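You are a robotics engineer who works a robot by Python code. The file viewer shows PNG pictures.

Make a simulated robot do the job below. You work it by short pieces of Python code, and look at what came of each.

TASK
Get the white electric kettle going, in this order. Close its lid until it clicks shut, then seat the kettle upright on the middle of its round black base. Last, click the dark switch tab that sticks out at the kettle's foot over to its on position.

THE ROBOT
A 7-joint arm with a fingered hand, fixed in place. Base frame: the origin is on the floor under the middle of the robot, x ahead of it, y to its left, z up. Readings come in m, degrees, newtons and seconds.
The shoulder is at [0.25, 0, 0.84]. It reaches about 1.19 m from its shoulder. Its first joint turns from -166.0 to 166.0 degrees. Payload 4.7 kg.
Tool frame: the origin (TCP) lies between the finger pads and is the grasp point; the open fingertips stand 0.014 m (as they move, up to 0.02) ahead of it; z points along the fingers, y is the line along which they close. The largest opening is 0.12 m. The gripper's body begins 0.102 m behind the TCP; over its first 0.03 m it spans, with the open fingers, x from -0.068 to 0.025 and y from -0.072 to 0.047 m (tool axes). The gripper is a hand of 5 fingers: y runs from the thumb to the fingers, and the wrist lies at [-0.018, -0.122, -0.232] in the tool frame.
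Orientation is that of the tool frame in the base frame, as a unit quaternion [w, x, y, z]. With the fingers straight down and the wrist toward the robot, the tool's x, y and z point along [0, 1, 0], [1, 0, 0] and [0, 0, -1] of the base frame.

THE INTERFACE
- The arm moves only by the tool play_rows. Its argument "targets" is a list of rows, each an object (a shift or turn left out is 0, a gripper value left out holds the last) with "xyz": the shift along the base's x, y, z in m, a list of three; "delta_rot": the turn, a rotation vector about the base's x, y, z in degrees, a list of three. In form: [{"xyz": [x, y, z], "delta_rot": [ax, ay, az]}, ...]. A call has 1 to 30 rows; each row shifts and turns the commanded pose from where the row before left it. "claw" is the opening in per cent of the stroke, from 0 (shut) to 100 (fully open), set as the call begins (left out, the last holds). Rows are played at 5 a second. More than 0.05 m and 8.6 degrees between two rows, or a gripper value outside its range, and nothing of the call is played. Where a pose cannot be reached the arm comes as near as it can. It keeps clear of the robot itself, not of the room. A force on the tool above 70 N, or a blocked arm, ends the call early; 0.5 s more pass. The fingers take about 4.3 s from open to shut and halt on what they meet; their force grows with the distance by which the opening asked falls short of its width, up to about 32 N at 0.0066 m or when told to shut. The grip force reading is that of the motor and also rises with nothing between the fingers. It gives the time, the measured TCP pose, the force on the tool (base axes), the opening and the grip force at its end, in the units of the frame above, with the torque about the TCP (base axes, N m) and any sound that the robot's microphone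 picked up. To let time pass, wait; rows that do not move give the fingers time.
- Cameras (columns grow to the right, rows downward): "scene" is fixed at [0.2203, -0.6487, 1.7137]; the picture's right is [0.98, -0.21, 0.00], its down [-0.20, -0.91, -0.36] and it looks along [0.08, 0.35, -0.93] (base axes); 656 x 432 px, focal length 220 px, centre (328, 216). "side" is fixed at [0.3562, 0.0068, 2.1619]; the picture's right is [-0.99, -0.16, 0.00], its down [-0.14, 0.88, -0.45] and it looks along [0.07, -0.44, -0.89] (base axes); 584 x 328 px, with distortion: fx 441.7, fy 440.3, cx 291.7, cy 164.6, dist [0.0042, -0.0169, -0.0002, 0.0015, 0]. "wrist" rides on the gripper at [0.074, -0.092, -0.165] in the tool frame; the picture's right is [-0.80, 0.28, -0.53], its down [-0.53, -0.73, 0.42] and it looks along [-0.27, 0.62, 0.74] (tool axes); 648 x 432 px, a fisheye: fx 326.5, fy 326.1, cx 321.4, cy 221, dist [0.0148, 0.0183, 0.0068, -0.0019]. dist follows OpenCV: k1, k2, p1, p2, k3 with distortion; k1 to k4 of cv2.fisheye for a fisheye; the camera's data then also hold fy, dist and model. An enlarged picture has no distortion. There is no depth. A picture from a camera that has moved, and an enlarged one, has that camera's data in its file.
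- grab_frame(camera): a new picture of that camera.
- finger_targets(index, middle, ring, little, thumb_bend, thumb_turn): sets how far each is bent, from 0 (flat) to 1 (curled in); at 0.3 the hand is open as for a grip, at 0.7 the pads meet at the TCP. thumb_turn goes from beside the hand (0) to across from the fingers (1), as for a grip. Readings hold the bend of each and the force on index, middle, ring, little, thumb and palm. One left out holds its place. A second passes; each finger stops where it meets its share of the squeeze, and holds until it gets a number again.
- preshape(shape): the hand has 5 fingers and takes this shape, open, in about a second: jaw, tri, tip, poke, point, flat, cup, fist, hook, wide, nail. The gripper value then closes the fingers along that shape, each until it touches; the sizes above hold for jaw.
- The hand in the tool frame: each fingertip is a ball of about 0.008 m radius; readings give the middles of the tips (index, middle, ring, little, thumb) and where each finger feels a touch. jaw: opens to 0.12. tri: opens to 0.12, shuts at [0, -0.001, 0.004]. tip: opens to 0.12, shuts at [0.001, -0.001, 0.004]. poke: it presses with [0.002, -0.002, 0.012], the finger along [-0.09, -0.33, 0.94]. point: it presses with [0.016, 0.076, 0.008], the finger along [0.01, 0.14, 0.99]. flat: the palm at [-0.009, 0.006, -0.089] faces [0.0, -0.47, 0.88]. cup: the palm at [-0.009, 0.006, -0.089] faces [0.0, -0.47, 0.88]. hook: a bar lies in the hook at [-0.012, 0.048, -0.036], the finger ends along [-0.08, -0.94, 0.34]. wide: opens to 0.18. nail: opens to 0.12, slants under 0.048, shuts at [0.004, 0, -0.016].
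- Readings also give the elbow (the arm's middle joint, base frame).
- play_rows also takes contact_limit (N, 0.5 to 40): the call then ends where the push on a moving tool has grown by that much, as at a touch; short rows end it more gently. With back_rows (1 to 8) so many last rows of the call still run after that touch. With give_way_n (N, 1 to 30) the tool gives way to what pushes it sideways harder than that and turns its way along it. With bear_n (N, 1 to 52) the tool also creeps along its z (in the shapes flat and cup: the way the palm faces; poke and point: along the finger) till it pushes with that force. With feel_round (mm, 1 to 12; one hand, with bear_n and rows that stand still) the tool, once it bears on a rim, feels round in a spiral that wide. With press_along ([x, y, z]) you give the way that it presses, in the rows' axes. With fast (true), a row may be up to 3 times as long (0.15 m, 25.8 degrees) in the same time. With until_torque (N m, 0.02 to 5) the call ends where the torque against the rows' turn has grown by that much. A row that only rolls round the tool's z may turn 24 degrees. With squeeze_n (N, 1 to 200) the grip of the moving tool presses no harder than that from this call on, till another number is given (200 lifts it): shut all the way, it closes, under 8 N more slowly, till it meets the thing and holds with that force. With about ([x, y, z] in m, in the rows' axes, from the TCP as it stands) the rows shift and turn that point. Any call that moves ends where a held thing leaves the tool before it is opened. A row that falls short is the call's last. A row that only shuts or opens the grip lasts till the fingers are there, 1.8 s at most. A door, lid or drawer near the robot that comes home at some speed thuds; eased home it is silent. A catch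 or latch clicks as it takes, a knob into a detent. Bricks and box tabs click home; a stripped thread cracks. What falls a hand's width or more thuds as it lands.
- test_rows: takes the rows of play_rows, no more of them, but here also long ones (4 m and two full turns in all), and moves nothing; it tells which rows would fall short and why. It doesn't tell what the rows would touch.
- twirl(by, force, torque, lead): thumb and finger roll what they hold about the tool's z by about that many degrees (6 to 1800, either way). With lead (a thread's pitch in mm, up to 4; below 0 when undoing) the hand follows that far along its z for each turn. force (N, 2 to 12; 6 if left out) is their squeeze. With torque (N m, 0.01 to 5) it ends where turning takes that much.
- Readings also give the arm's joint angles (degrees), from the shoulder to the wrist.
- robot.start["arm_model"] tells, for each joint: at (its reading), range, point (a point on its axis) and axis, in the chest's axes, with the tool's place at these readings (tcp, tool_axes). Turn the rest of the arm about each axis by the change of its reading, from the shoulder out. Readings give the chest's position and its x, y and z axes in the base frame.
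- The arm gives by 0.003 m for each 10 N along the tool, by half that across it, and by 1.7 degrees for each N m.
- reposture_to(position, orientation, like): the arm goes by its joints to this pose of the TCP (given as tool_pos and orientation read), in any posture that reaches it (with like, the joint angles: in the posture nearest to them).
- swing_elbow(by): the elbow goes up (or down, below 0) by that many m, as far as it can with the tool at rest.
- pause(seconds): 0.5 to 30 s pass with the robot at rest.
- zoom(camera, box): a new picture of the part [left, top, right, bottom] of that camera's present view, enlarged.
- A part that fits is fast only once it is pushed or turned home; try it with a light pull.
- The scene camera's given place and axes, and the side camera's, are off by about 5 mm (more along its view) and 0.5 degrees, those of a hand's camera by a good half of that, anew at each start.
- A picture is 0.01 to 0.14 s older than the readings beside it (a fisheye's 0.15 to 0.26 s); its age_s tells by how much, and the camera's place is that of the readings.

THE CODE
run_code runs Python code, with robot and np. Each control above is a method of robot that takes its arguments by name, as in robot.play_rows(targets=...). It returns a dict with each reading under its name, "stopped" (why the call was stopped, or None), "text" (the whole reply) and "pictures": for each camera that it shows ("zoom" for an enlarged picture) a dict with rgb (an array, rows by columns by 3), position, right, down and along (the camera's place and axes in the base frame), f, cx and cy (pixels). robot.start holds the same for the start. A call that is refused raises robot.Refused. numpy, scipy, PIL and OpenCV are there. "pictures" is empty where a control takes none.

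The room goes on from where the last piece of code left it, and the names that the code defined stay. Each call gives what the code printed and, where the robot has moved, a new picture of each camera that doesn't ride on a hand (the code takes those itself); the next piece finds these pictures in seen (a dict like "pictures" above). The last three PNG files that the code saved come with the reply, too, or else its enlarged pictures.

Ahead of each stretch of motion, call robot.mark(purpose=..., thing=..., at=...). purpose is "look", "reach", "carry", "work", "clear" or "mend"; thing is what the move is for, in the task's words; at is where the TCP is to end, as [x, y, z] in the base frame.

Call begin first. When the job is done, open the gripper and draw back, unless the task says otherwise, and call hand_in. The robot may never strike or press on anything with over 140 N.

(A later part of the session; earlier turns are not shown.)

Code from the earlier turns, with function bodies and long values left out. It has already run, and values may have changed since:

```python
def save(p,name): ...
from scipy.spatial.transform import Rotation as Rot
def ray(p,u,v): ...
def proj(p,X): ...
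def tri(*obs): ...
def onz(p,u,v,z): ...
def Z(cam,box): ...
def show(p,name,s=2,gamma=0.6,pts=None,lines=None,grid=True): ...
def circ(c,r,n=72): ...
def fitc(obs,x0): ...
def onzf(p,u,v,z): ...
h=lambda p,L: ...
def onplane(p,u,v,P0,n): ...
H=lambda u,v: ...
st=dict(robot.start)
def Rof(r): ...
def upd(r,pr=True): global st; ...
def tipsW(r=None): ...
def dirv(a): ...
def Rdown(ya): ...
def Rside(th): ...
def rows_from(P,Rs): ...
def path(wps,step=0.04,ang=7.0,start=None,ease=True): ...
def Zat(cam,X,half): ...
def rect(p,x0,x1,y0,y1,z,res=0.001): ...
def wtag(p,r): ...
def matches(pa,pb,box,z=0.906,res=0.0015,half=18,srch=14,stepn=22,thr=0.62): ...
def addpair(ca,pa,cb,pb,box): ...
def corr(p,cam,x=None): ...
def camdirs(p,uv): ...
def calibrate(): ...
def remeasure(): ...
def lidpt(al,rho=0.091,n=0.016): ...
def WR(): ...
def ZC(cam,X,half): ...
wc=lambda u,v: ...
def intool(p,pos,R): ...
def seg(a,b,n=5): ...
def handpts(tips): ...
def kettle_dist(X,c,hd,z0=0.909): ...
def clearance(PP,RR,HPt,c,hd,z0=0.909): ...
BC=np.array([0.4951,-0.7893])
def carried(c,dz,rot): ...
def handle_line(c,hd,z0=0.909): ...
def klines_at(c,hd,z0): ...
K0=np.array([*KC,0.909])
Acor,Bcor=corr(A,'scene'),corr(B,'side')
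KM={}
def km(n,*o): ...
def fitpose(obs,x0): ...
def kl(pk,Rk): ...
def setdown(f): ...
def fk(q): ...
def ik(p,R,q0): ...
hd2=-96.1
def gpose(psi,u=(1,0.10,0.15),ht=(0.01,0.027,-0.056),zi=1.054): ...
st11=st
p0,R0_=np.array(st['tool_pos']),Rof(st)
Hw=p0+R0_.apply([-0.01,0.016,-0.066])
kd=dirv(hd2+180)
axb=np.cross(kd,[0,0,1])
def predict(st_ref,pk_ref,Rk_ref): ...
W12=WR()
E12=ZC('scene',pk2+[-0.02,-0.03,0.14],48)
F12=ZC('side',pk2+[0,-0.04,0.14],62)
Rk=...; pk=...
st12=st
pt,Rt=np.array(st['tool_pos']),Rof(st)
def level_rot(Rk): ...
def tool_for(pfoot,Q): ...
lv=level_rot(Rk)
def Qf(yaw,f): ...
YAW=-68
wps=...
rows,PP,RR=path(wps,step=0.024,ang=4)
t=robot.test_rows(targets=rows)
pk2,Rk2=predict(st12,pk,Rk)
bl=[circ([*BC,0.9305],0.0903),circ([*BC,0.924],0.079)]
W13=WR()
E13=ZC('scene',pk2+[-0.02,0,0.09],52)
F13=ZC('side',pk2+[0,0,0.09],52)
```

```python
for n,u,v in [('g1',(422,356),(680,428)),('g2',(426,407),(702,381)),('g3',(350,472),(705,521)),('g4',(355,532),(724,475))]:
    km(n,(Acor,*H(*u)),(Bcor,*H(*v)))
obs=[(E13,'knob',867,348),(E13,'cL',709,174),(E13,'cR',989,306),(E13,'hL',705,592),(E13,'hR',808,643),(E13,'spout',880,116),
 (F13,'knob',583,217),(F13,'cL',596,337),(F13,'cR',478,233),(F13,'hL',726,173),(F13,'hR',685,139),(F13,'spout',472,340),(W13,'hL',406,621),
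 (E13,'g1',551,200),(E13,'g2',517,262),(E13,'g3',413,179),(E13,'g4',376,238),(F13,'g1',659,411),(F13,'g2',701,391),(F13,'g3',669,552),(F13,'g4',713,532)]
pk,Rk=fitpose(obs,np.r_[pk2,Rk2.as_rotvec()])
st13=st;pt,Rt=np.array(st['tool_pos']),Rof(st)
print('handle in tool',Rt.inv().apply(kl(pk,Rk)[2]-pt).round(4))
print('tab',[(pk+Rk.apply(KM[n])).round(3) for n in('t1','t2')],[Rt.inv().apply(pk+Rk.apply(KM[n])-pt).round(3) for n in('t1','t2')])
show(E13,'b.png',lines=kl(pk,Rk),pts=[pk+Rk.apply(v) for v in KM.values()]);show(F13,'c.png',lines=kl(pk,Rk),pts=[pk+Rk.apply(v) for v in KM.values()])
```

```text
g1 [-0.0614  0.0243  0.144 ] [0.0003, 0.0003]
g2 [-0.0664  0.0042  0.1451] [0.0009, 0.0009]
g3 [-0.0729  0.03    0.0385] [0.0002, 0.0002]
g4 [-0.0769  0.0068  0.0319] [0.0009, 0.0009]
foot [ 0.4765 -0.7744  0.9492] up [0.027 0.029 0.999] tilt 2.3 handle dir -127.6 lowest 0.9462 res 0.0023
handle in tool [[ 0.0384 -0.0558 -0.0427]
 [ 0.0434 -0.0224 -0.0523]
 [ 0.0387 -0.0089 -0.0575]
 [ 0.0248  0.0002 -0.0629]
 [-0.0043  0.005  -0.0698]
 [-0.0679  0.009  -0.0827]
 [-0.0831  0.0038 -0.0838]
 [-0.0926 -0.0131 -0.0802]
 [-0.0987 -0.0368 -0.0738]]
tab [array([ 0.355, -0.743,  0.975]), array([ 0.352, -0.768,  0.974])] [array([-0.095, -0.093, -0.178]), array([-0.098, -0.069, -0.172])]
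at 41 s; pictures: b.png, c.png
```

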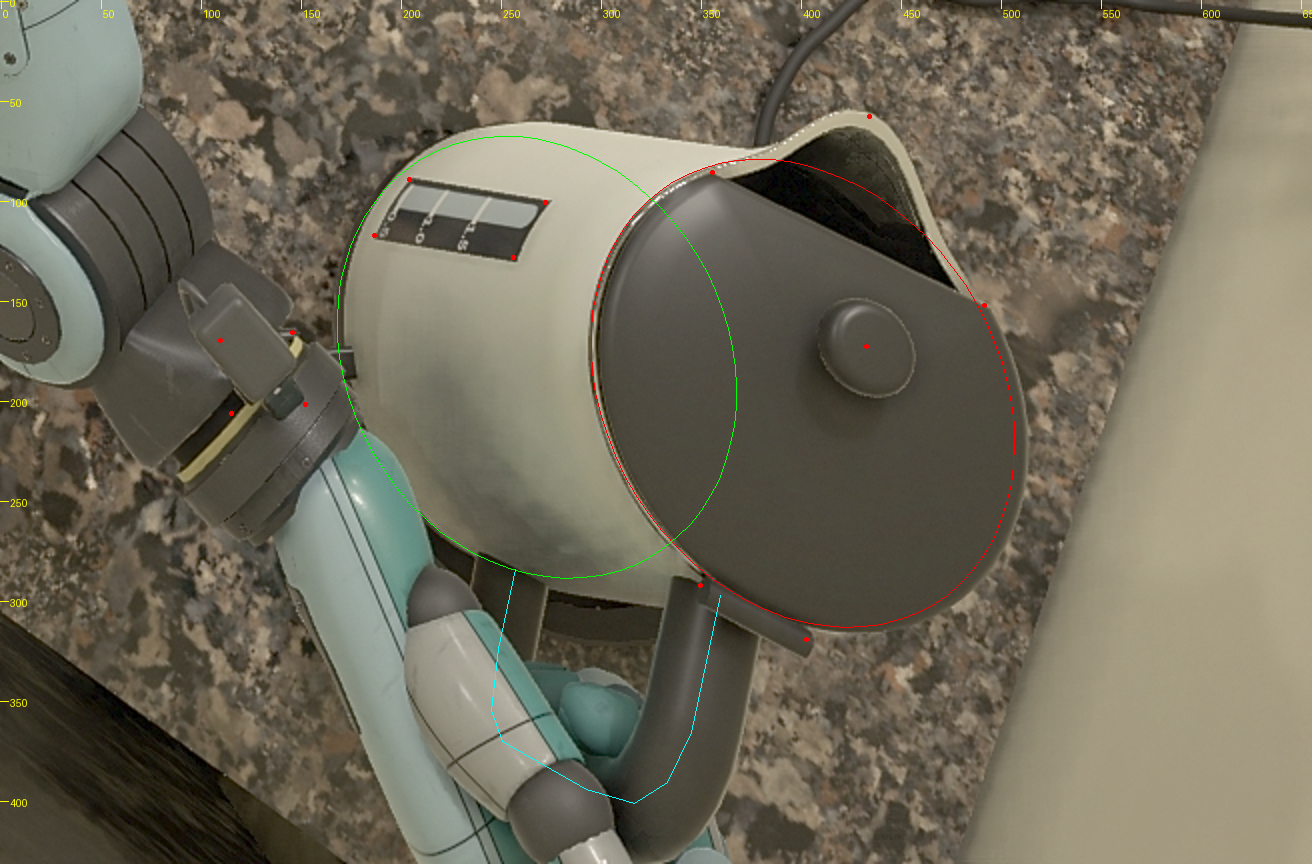

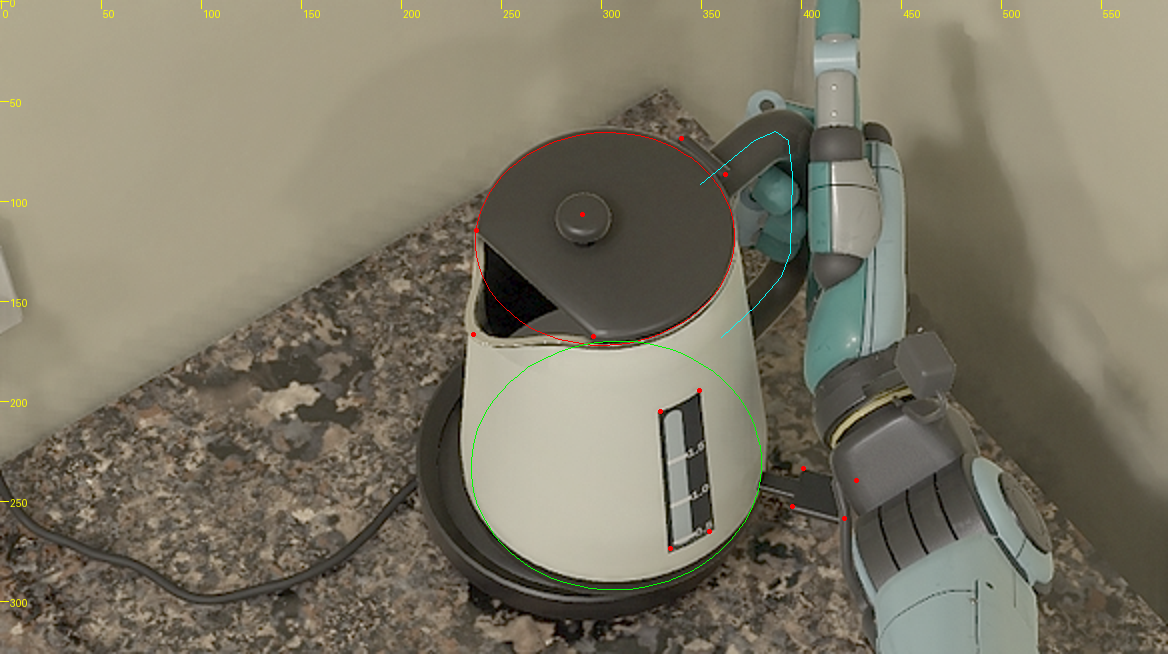

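```python
lv=level_rot(Rk)
wps=[tool_for([0.490,-0.785,0.946],Qf(-3,0.75)),tool_for([*BC,0.937],Qf(-4,1))]
rows,PP,RR=path(wps,step=0.007,ang=2)
t=robot.test_rows(targets=rows);print(len(rows),t['text'])
if 'every row' in t['text']: upd(robot.play_rows(targets=rows))
pk2,Rk2=predict(st13,pk,Rk);print(pk2)
def views(pk2,Rk2):
    P=[pk2+Rk2.apply(v) for v in KM.values()]
    W=WR();E=ZC('scene',pk2+[-0.02,0,0.09],52);show(E,'b.png',pts=P)
    F=ZC('side',pk2+[-0.01,0,0.09],46);show(F,'c.png',pts=P)
    return W,E,F
W14,E14,F14=views(pk2,Rk2)
```

```text
6 every row is in reach
fingertips at the last pose, as now bent (base frame): [[0.416, -0.86, 1.079], [0.411, -0.86, 1.057], [0.414, -0.862, 1.038], [0.427, -0.879, 1.02], [0.395, -0.931, 1.131]]
t: 42.9
tool_pos: [0.4759, -0.9013, 1.0855]
orientation: [0.154, 0.615, -0.153, 0.758]
wrist_force: [-0.5, 1.0, -13.9]
wrist_torque: [-1.48, 0.16, 0.03]
grip_width: 0.0022
finger_force: 31.8
shape: hook
bend: [1.0, 1.0, 1.0, 0.89, 0.78, 0.13]
finger forces: [17.2, 11.7, 20.7, 16.0, 6.7, 19.3]
fingertips: [[0.0078, -0.0141, -0.0712], [-0.0118, -0.011, -0.0798], [-0.0322, -0.0098, -0.0798], [-0.0526, -0.0002, -0.0645], [0.06, 0.0577, -0.0507]]
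touch: [[0.0086, -0.0076, -0.0666], [-0.0121, -0.0065, -0.0741], [-0.0339, 0.0183, -0.0732], [-0.0583, 0.02, -0.0852], [0.0322, 0.003, -0.0743]]
joint angles: [83.8, 23.8, 21.2, 74.8, 148.1, 42.4, -53.6]
elbow: [0.2848, -0.3012, 1.2039]
joints allow a turn about the tool's z of: [140.0, -150.0]
chest position: [0.2499, -0.001, 0.8391]
chest axes: [[1.0, 0.0, -0.0003], [0.0, 1.0, 0.0006], [0.0003, -0.0006, 1.0]]
[ 0.49623311 -0.78555104  0.93874728]
at 43 s; pictures: scene, side, b.png, c.png
```

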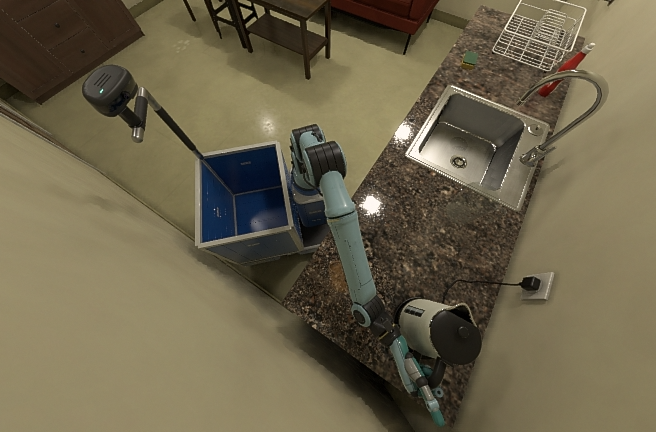

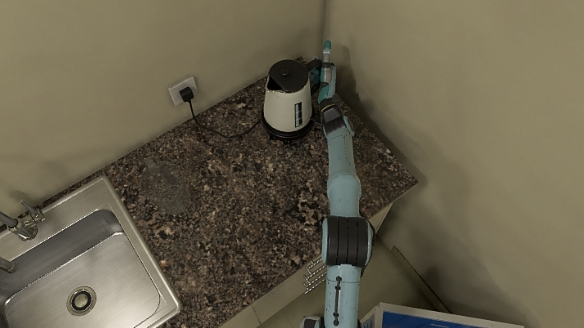

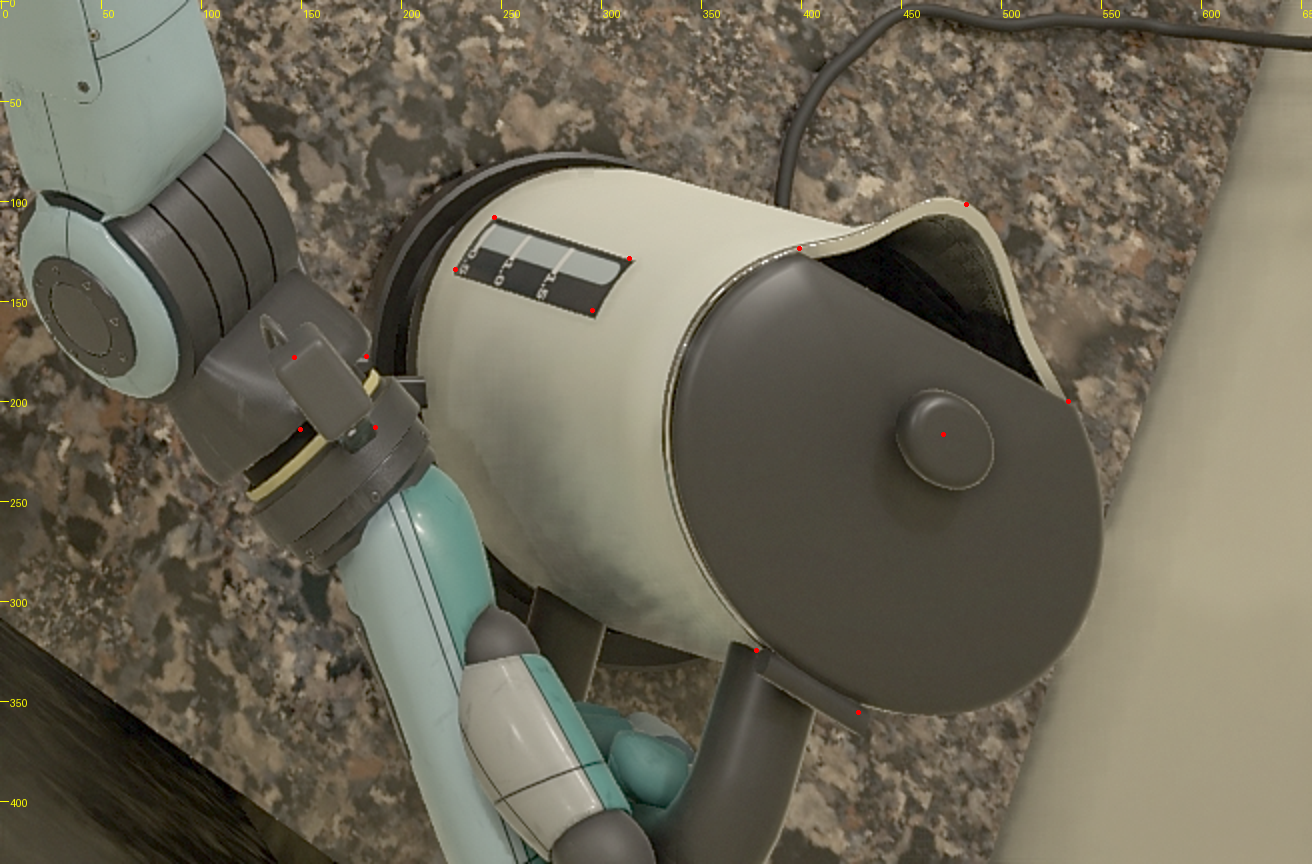

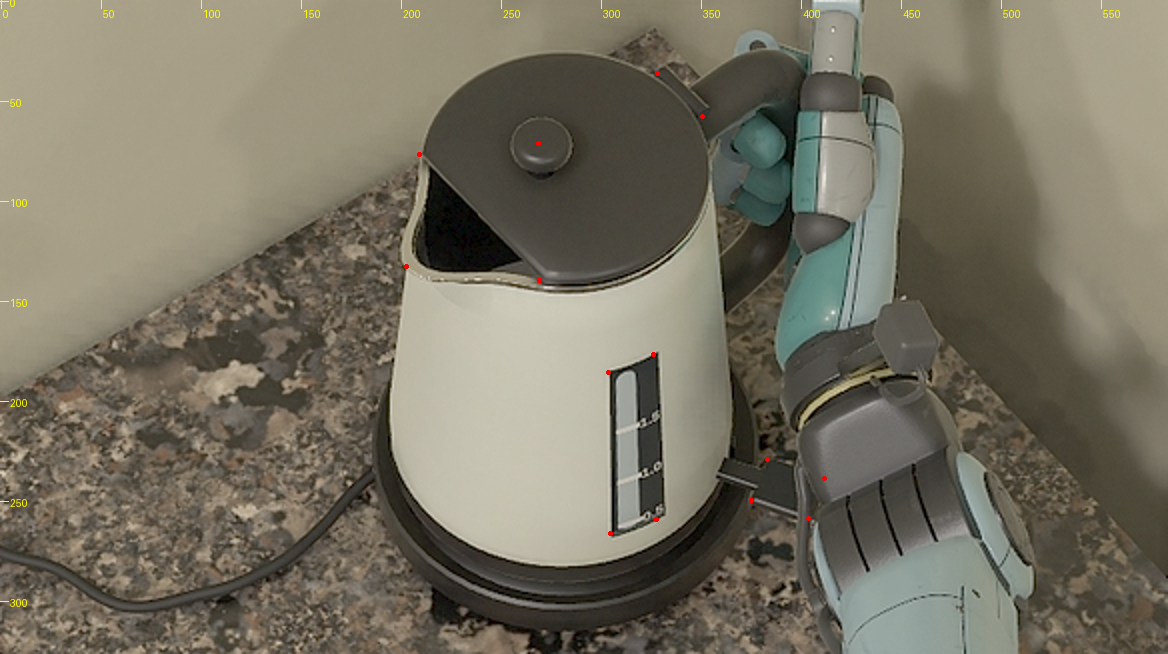

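```python
rows=[{'xyz':[-0.0003,-0.0014,-0.003]},{'xyz':[-0.0002,-0.0013,-0.004]},{'xyz':[0,0,-0.004]}]+[{'xyz':[0,0,-0.002]}]*7
upd(robot.play_rows(targets=rows,contact_limit=12))
print(st['stopped'])
pk2,Rk2=predict(st13,pk,Rk);print(pk2)
W15,E15,F15=views(pk2,Rk2)
```

```text
t: 45.2
tool_pos: [0.474, -0.9041, 1.0704]
orientation: [0.151, 0.618, -0.156, 0.755]
wrist_force: [0.0, -1.7, -8.8]
wrist_torque: [-1.36, 0.19, -0.01]
grip_width: 0.0022
finger_force: 31.9
shape: hook
bend: [1.0, 1.0, 1.0, 0.89, 0.78, 0.13]
finger forces: [15.9, 11.0, 21.4, 15.9, 7.7, 16.2]
fingertips: [[0.0078, -0.0141, -0.0712], [-0.0118, -0.011, -0.0798], [-0.0322, -0.0098, -0.0798], [-0.0526, -0.0002, -0.0645], [0.06, 0.0577, -0.0507]]
touch: [[0.0094, -0.0078, -0.0659], [-0.0115, -0.0073, -0.074], [-0.0344, 0.0183, -0.0731], [-0.0577, 0.0197, -0.0851], [0.0324, 0.003, -0.0751]]
joint angles: [84.0, 24.5, 21.6, 74.5, 147.8, 42.8, -53.6]
elbow: [0.2838, -0.3025, 1.2006]
joints allow a turn about the tool's z of: [140.0, -150.0]
chest position: [0.2499, -0.001, 0.8392]
chest axes: [[1.0, 0.0, -0.0002], [0.0, 1.0, 0.0005], [0.0002, -0.0005, 1.0]]
stopped in row 9: the force on the tool changed by as much as was asked; the commanded pose now lies on the row's line, as far along as the tool got
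stopped in row 9: the force on the tool changed by as much as was asked; the commanded pose now lies on the row's line, as far along as the tool got
[ 0.49329804 -0.7868594   0.92469535]
at 45 s; pictures: scene, side, b.png, c.png
```

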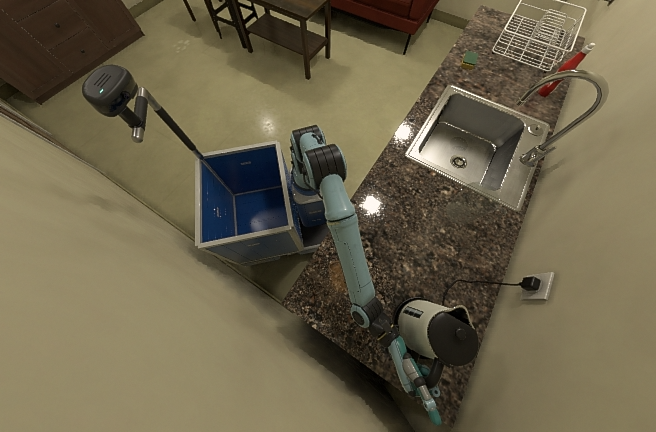

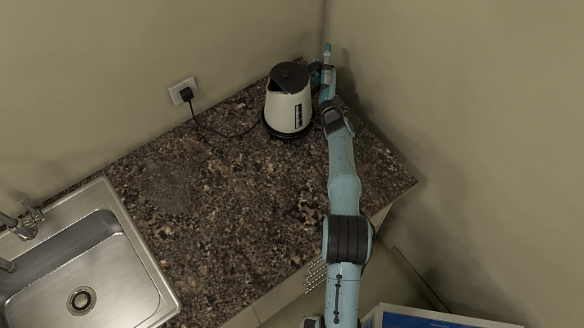

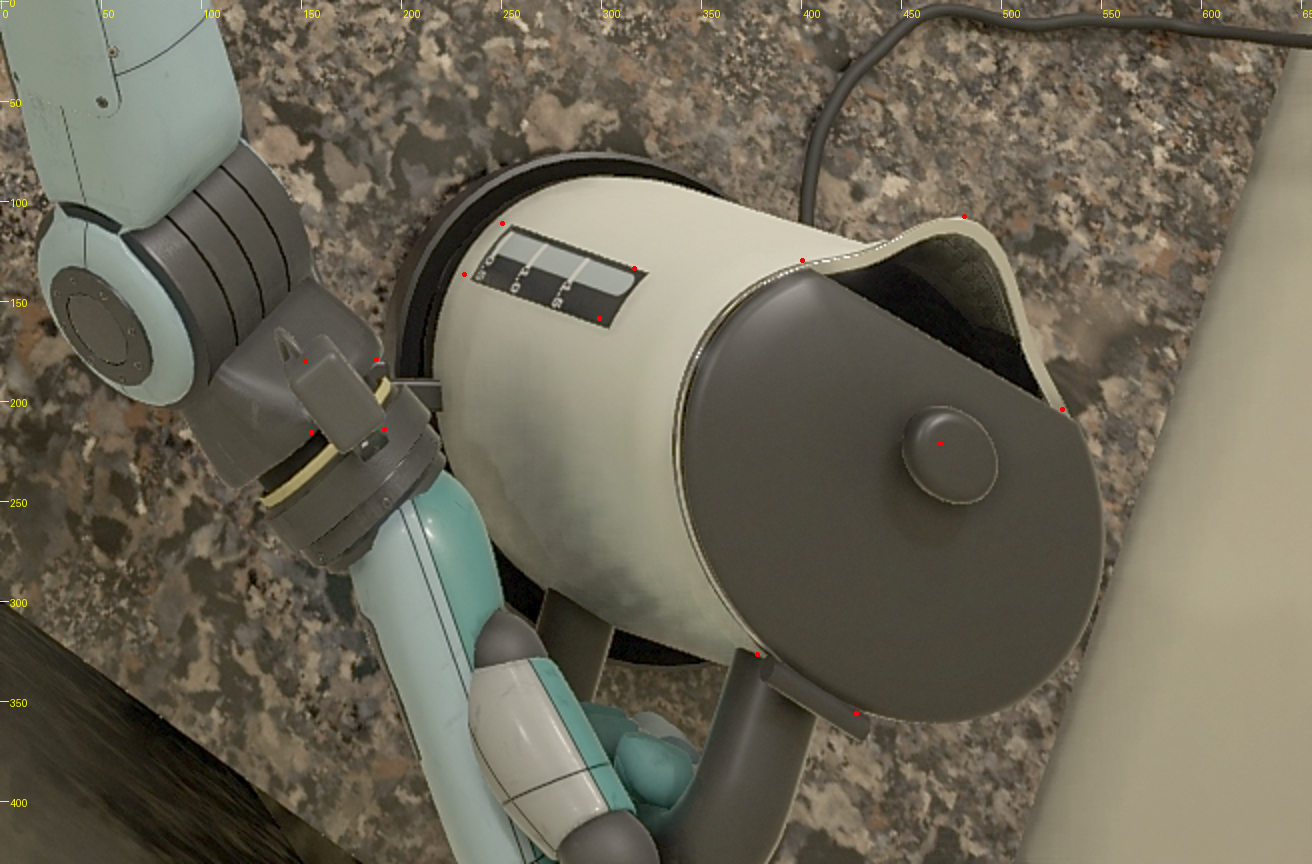

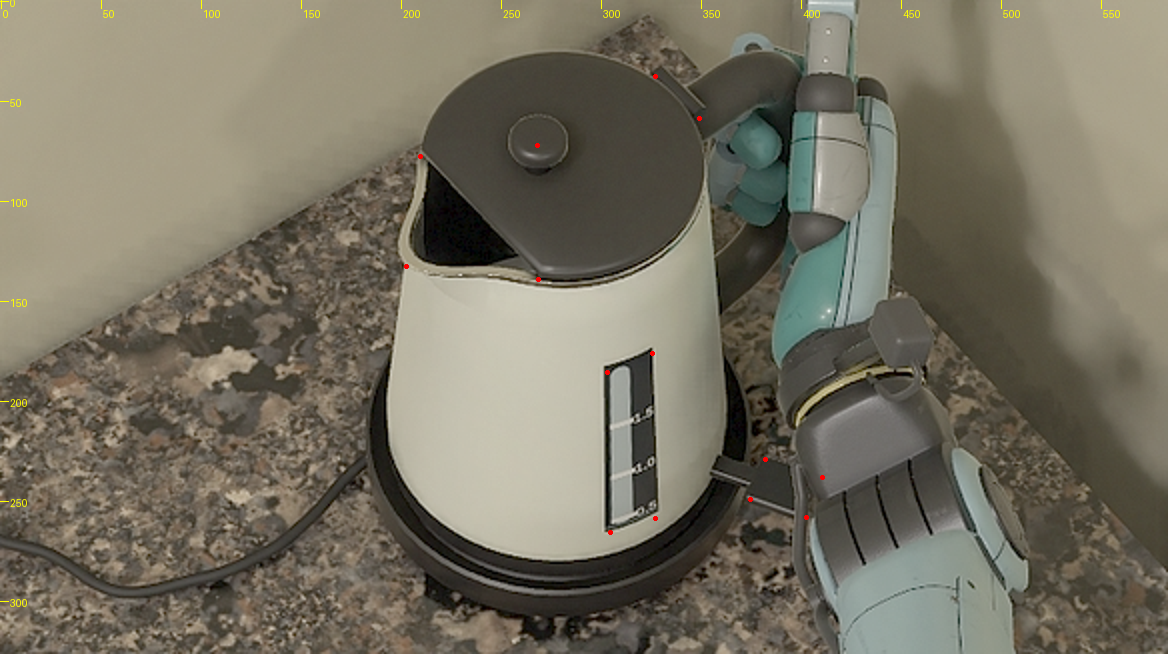

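```python
obs=[(E15,'knob',950,455),(E15,'cL',803,268),(E15,'cR',1072,418),(E15,'hL',766,670),(E15,'hR',866,727),(E15,'spout',976,222),
 (F15,'knob',538,141),(F15,'cL',541,276),(F15,'cR',421,152),(F15,'hL',701,110),(F15,'hR',658,70),(F15,'spout',404,262),
 (E15,'g1',648,271),(E15,'g2',608,329),(E15,'g3',510,226),(E15,'g4',470,280),(F15,'g1',604,367),(F15,'g2',652,349),(F15,'g3',606,532),(F15,'g4',657,515)]
pk,Rk=fitpose(obs,np.r_[pk2,Rk2.as_rotvec()])
st15=st;pt,Rt=np.array(st['tool_pos']),Rof(st)
print('handle in tool',Rt.inv().apply(kl(pk,Rk)[2]-pt).round(4))
fz=ZC('side',[*BC,0.93],22);show(fz,'a.png',gamma=0.4,lines=[circ([*BC,0.9305],0.0903)[:36],circ([*BC,0.924],0.079)[:36]])
fz2=ZC('side',[BC[0],BC[1]+0.04,0.93],20);show(fz2,'b.png',gamma=0.4)
```

```text
foot [ 0.4949 -0.788   0.9255] up [-0.009 -0.022  1.   ] tilt 1.3 handle dir -131.6 lowest 0.9237 res 0.0024
handle in tool [[ 0.0384 -0.0541 -0.041 ]
 [ 0.0432 -0.0207 -0.0506]
 [ 0.0384 -0.0072 -0.0558]
 [ 0.0244  0.0018 -0.0611]
 [-0.0047  0.0064 -0.0679]
 [-0.0684  0.0099 -0.0808]
 [-0.0836  0.0046 -0.0819]
 [-0.0929 -0.0124 -0.0782]
 [-0.0988 -0.0362 -0.0718]]
at 45 s; pictures: a.png, b.png
```

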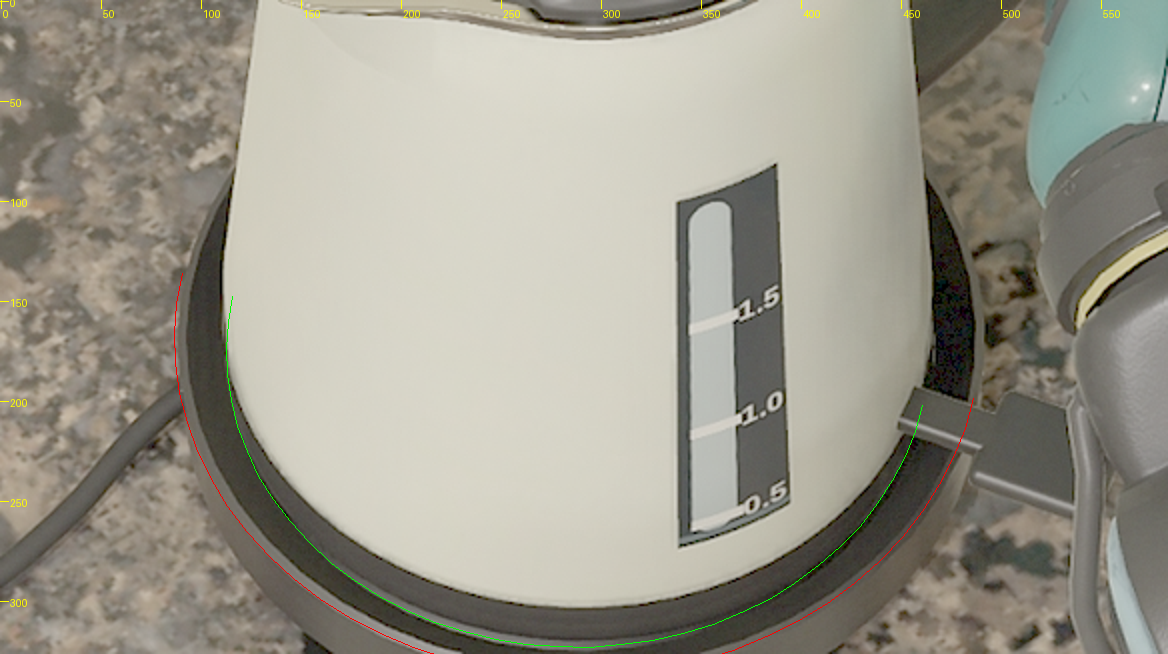

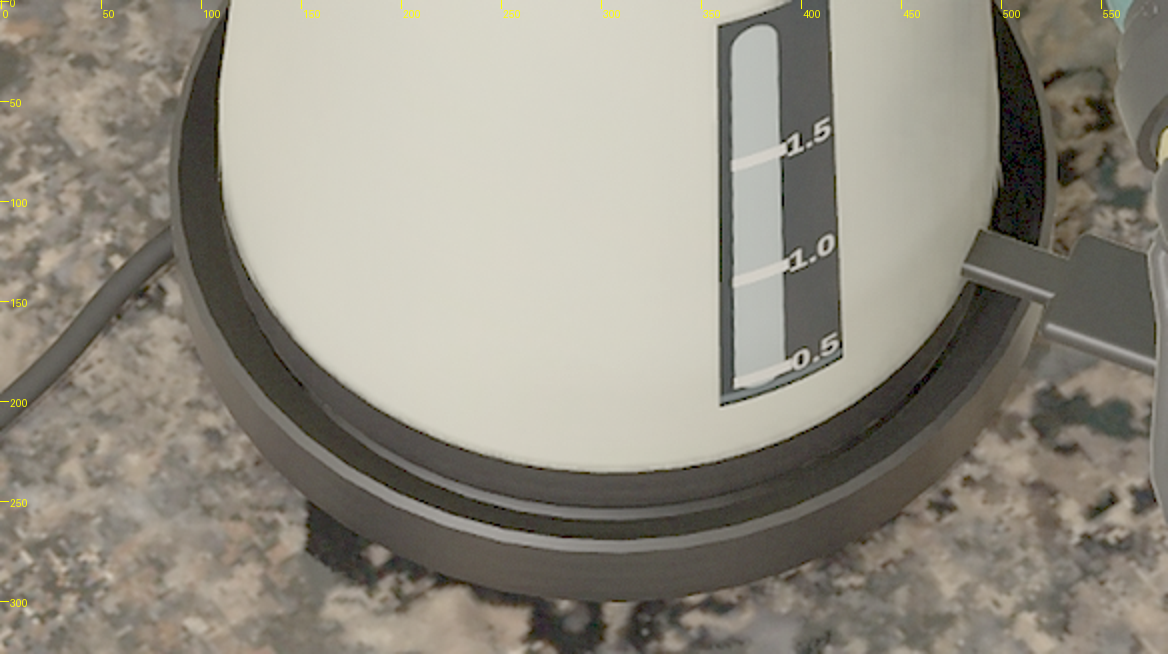

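```python
up=Rk.apply([0,0,1]);lean=np.array([up[0],up[1],0]);lean/=np.linalg.norm(lean)
edge=pk+0.0756*lean;lv=level_rot(Rk)*1.35
Q=Rot.from_rotvec(lv)
rows,PP,RR=path([(edge+Q.apply(pt-edge)-[0,0,0.0015],Q*Rt)],step=0.002,ang=0.7,ease=False)
print(PP.round(4))
upd(robot.play_rows(targets=rows))
robot.mark(purpose='clear',thing='kettle handle',at=(pt+[-0.05,0.0,0.03]).tolist())
upd(robot.finger_targets(little=0.25))
```

```text
[[ 0.474  -0.9041  1.0704]
 [ 0.4746 -0.9027  1.0703]
 [ 0.4751 -0.9012  1.0702]
 [ 0.4757 -0.8998  1.0701]]
t: 46.2
tool_pos: [0.4755, -0.9021, 1.0717]
orientation: [0.161, 0.62, -0.144, 0.754]
wrist_force: [-0.5, -1.9, -5.9]
wrist_torque: [-1.0, 0.43, 0.07]
grip_width: 0.0022
finger_force: 31.7
shape: hook
bend: [1.0, 1.0, 1.0, 0.89, 0.78, 0.13]
finger forces: [15.1, 10.7, 20.8, 14.5, 7.0, 16.8]
fingertips: [[0.0078, -0.0141, -0.0712], [-0.0118, -0.011, -0.0798], [-0.0322, -0.0098, -0.0798], [-0.0526, -0.0002, -0.0645], [0.06, 0.0577, -0.0507]]
touch: [[0.0089, -0.0082, -0.0666], [-0.012, -0.006, -0.0738], [-0.0345, 0.0184, -0.073], [-0.0587, 0.0207, -0.0849], [0.0334, 0.0034, -0.0734]]
joint angles: [83.9, 24.2, 22.2, 74.6, 148.8, 44.3, -56.0]
elbow: [0.2844, -0.3007, 1.1992]
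joints allow a turn about the tool's z of: [150.0, -150.0]
chest position: [0.2498, -0.0009, 0.8392]
chest axes: [[1.0, 0.0, -0.0002], [0.0, 1.0, 0.0004], [0.0002, -0.0004, 1.0]]
t: 47.5
tool_pos: [0.4757, -0.9022, 1.0716]
orientation: [0.159, 0.622, -0.145, 0.753]
wrist_force: [0.4, -1.4, -3.7]
mean force: [0.49, -1.69, -4.35]
wrist_torque: [-0.82, 0.4, 0.0]
grip_width: 0.0761
finger_force: 40.2
shape: fingers
bend: [1.0, 1.0, 1.0, 0.73, 0.76, 0.12]
finger forces: [16.8, 11.6, 21.8, 0.2, 12.8, 17.5]
fingertips: [[0.0079, -0.0153, -0.0716], [-0.0114, -0.0111, -0.0809], [-0.0322, -0.0098, -0.0798], [-0.053, 0.0191, -0.0441], [0.06, 0.0577, -0.0507]]
touch: [[0.009, -0.008, -0.0663], [-0.0117, -0.0056, -0.0753], [-0.034, 0.0174, -0.0729], -, [0.0321, 0.0031, -0.0751]]
joint angles: [83.9, 24.1, 22.1, 74.7, 148.7, 43.8, -55.7]
elbow: [0.2811, -0.3009, 1.1999]
chest position: [0.2498, -0.0009, 0.8392]
chest axes: [[1.0, 0.0, -0.0002], [0.0, 1.0, 0.0003], [0.0002, -0.0003, 1.0]]
at 48 s; pictures: scene, side
```

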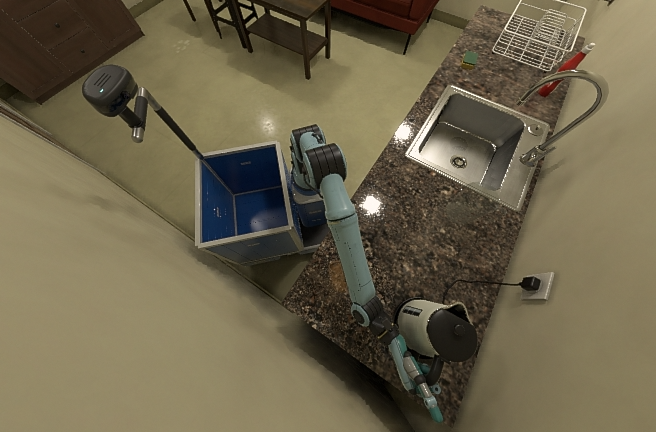

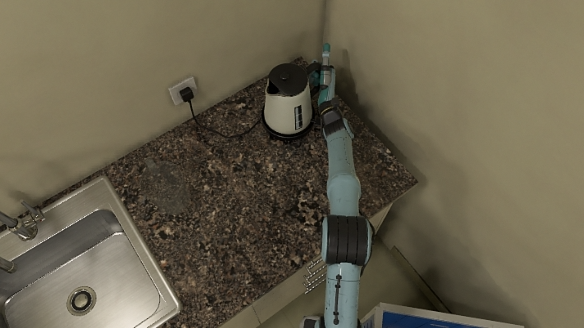

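```python
t=robot.test_rows(targets=[{'xyz':[0,0,0]}]);print(t['text'])
import re,json
def tips_now():
    t=robot.test_rows(targets=[{'xyz':[0,0,0]}])['text'];X=np.array(json.loads(t[t.index('[['):t.index(']]')+2]));return Rof(st).inv().apply(X-st['tool_pos']).round(3)
print(tips_now())
pk2,Rk2=np.array([*BC,0.924]),Rot.from_euler('z',-41.6,degrees=True)
W16,E16,F16=views(pk2,Rk2);show(W16,'a.png')
```

```text
every row is in reach
fingertips at the last pose, as now bent (base frame): [[0.416, -0.858, 1.064], [0.411, -0.859, 1.042], [0.415, -0.862, 1.023], [0.438, -0.904, 1.01], [0.396, -0.928, 1.118]]
[[ 0.006 -0.015 -0.073]
 [-0.015 -0.011 -0.081]
 [-0.035 -0.01  -0.08 ]
 [-0.054  0.019 -0.044]
 [ 0.058  0.056 -0.052]]
at 48 s; pictures: scene, side, b.png, c.png, a.png
```

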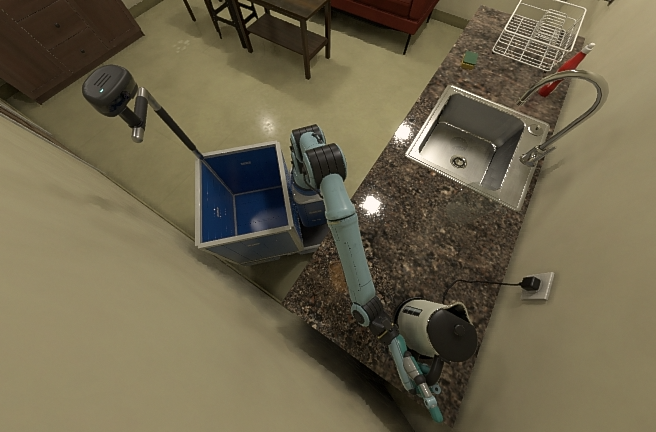

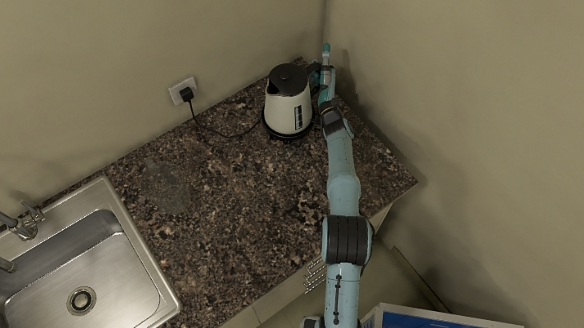

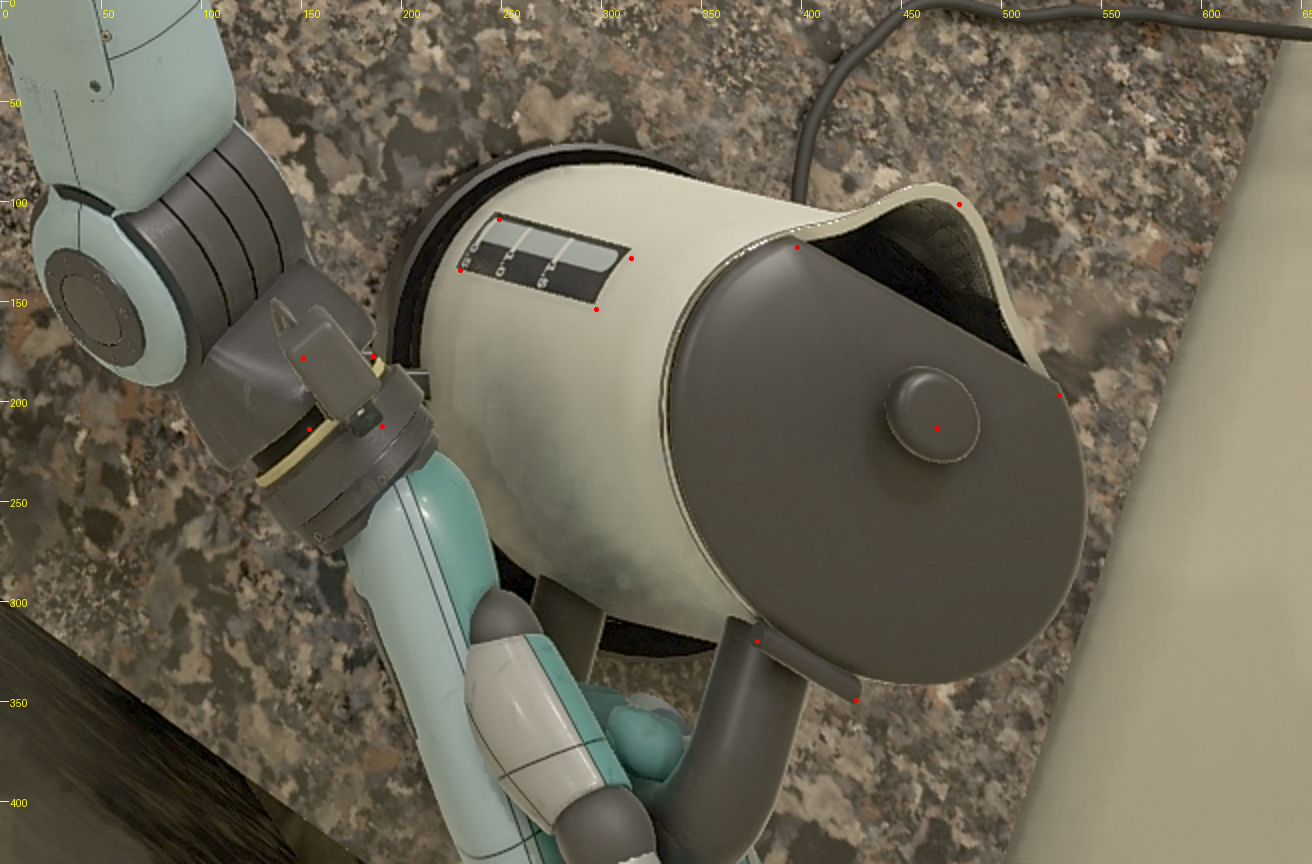

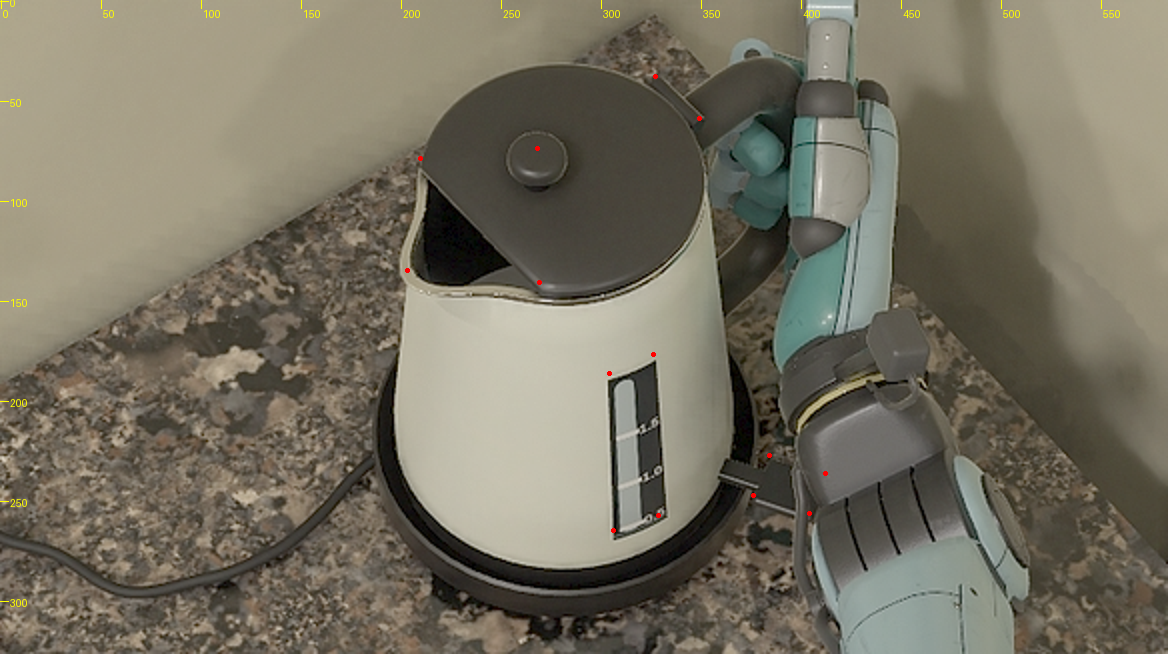

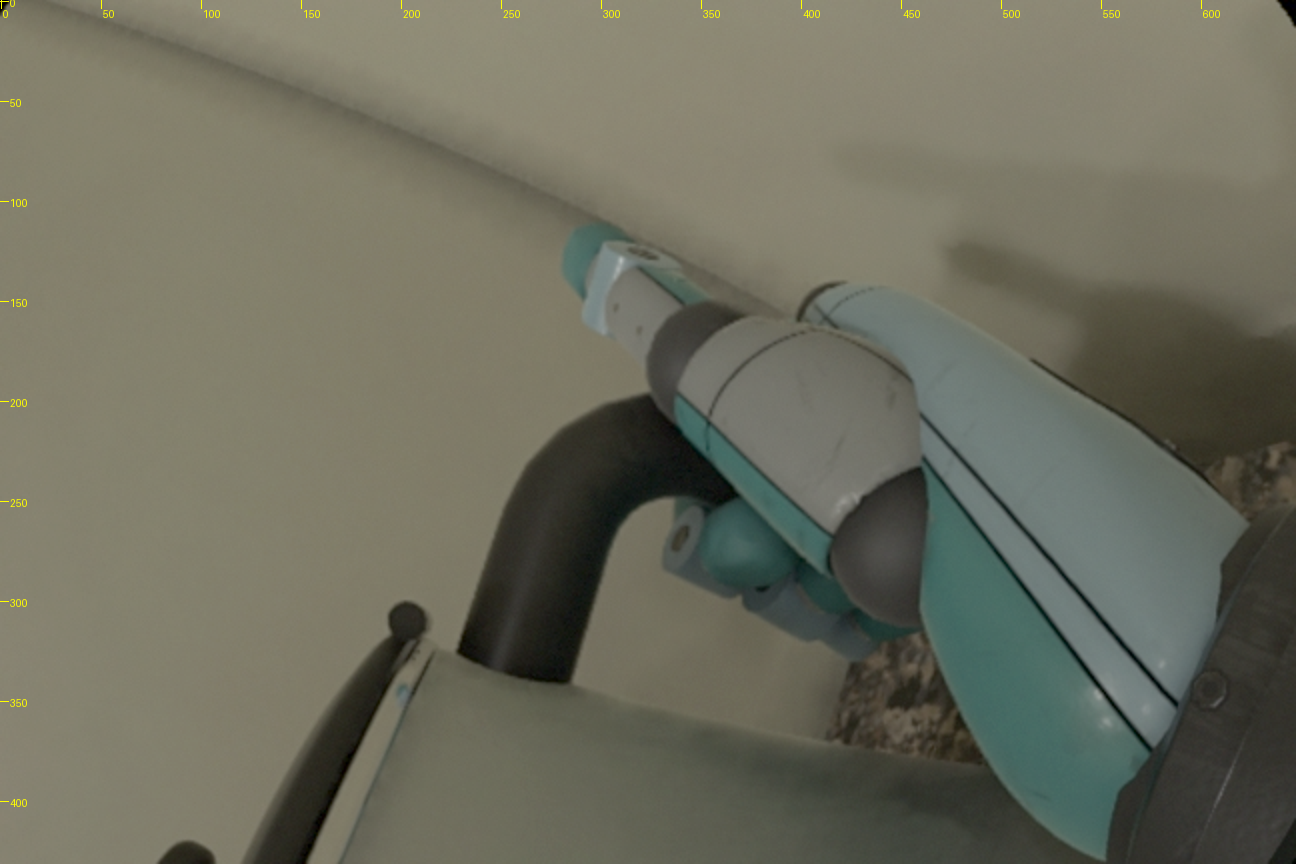

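```python
upd(robot.finger_targets(index=0.3,middle=0.3,ring=0.3,little=0.3))
print(tips_now())
W17,E17,F17=views(pk2,Rk2);show(W17,'a.png')
```

```text
t: 48.9
tool_pos: [0.4761, -0.9004, 1.0732]
orientation: [0.15, 0.62, -0.154, 0.755]
wrist_force: [-2.8, -0.6, 0.6]
mean force: [-1.52, -0.71, -1.07]
wrist_torque: [-0.07, 0.13, 0.1]
grip_width: 0.0671
finger_force: 1.2
shape: fingers
bend: [0.85, 0.88, 0.85, 0.73, 0.76, 0.13]
finger forces: [0.1, 0.1, 0.1, 1.6, 0.7, 1.0]
fingertips: [[0.0084, -0.0069, -0.0373], [-0.0126, -0.0094, -0.0446], [-0.0326, -0.0059, -0.0447], [-0.0536, 0.0128, -0.0314], [0.0554, 0.0594, -0.05]]
touch: [-, -, -, [-0.0587, 0.02, -0.0851], [0.0298, 0.0026, -0.073]]
joint angles: [84.0, 24.0, 21.8, 74.9, 147.6, 42.9, -53.8]
elbow: [0.2851, -0.3009, 1.203]
chest position: [0.2497, -0.0008, 0.8392]
chest axes: [[1.0, -0.0002, 0.0], [0.0002, 1.0, 0.0002], [0.0, -0.0002, 1.0]]
[[ 0.006 -0.005 -0.037]
 [-0.016 -0.007 -0.044]
 [-0.036 -0.004 -0.044]
 [-0.056  0.016 -0.031]
 [ 0.053  0.059 -0.051]]
at 49 s; pictures: scene, side, b.png, c.png, a.png
```

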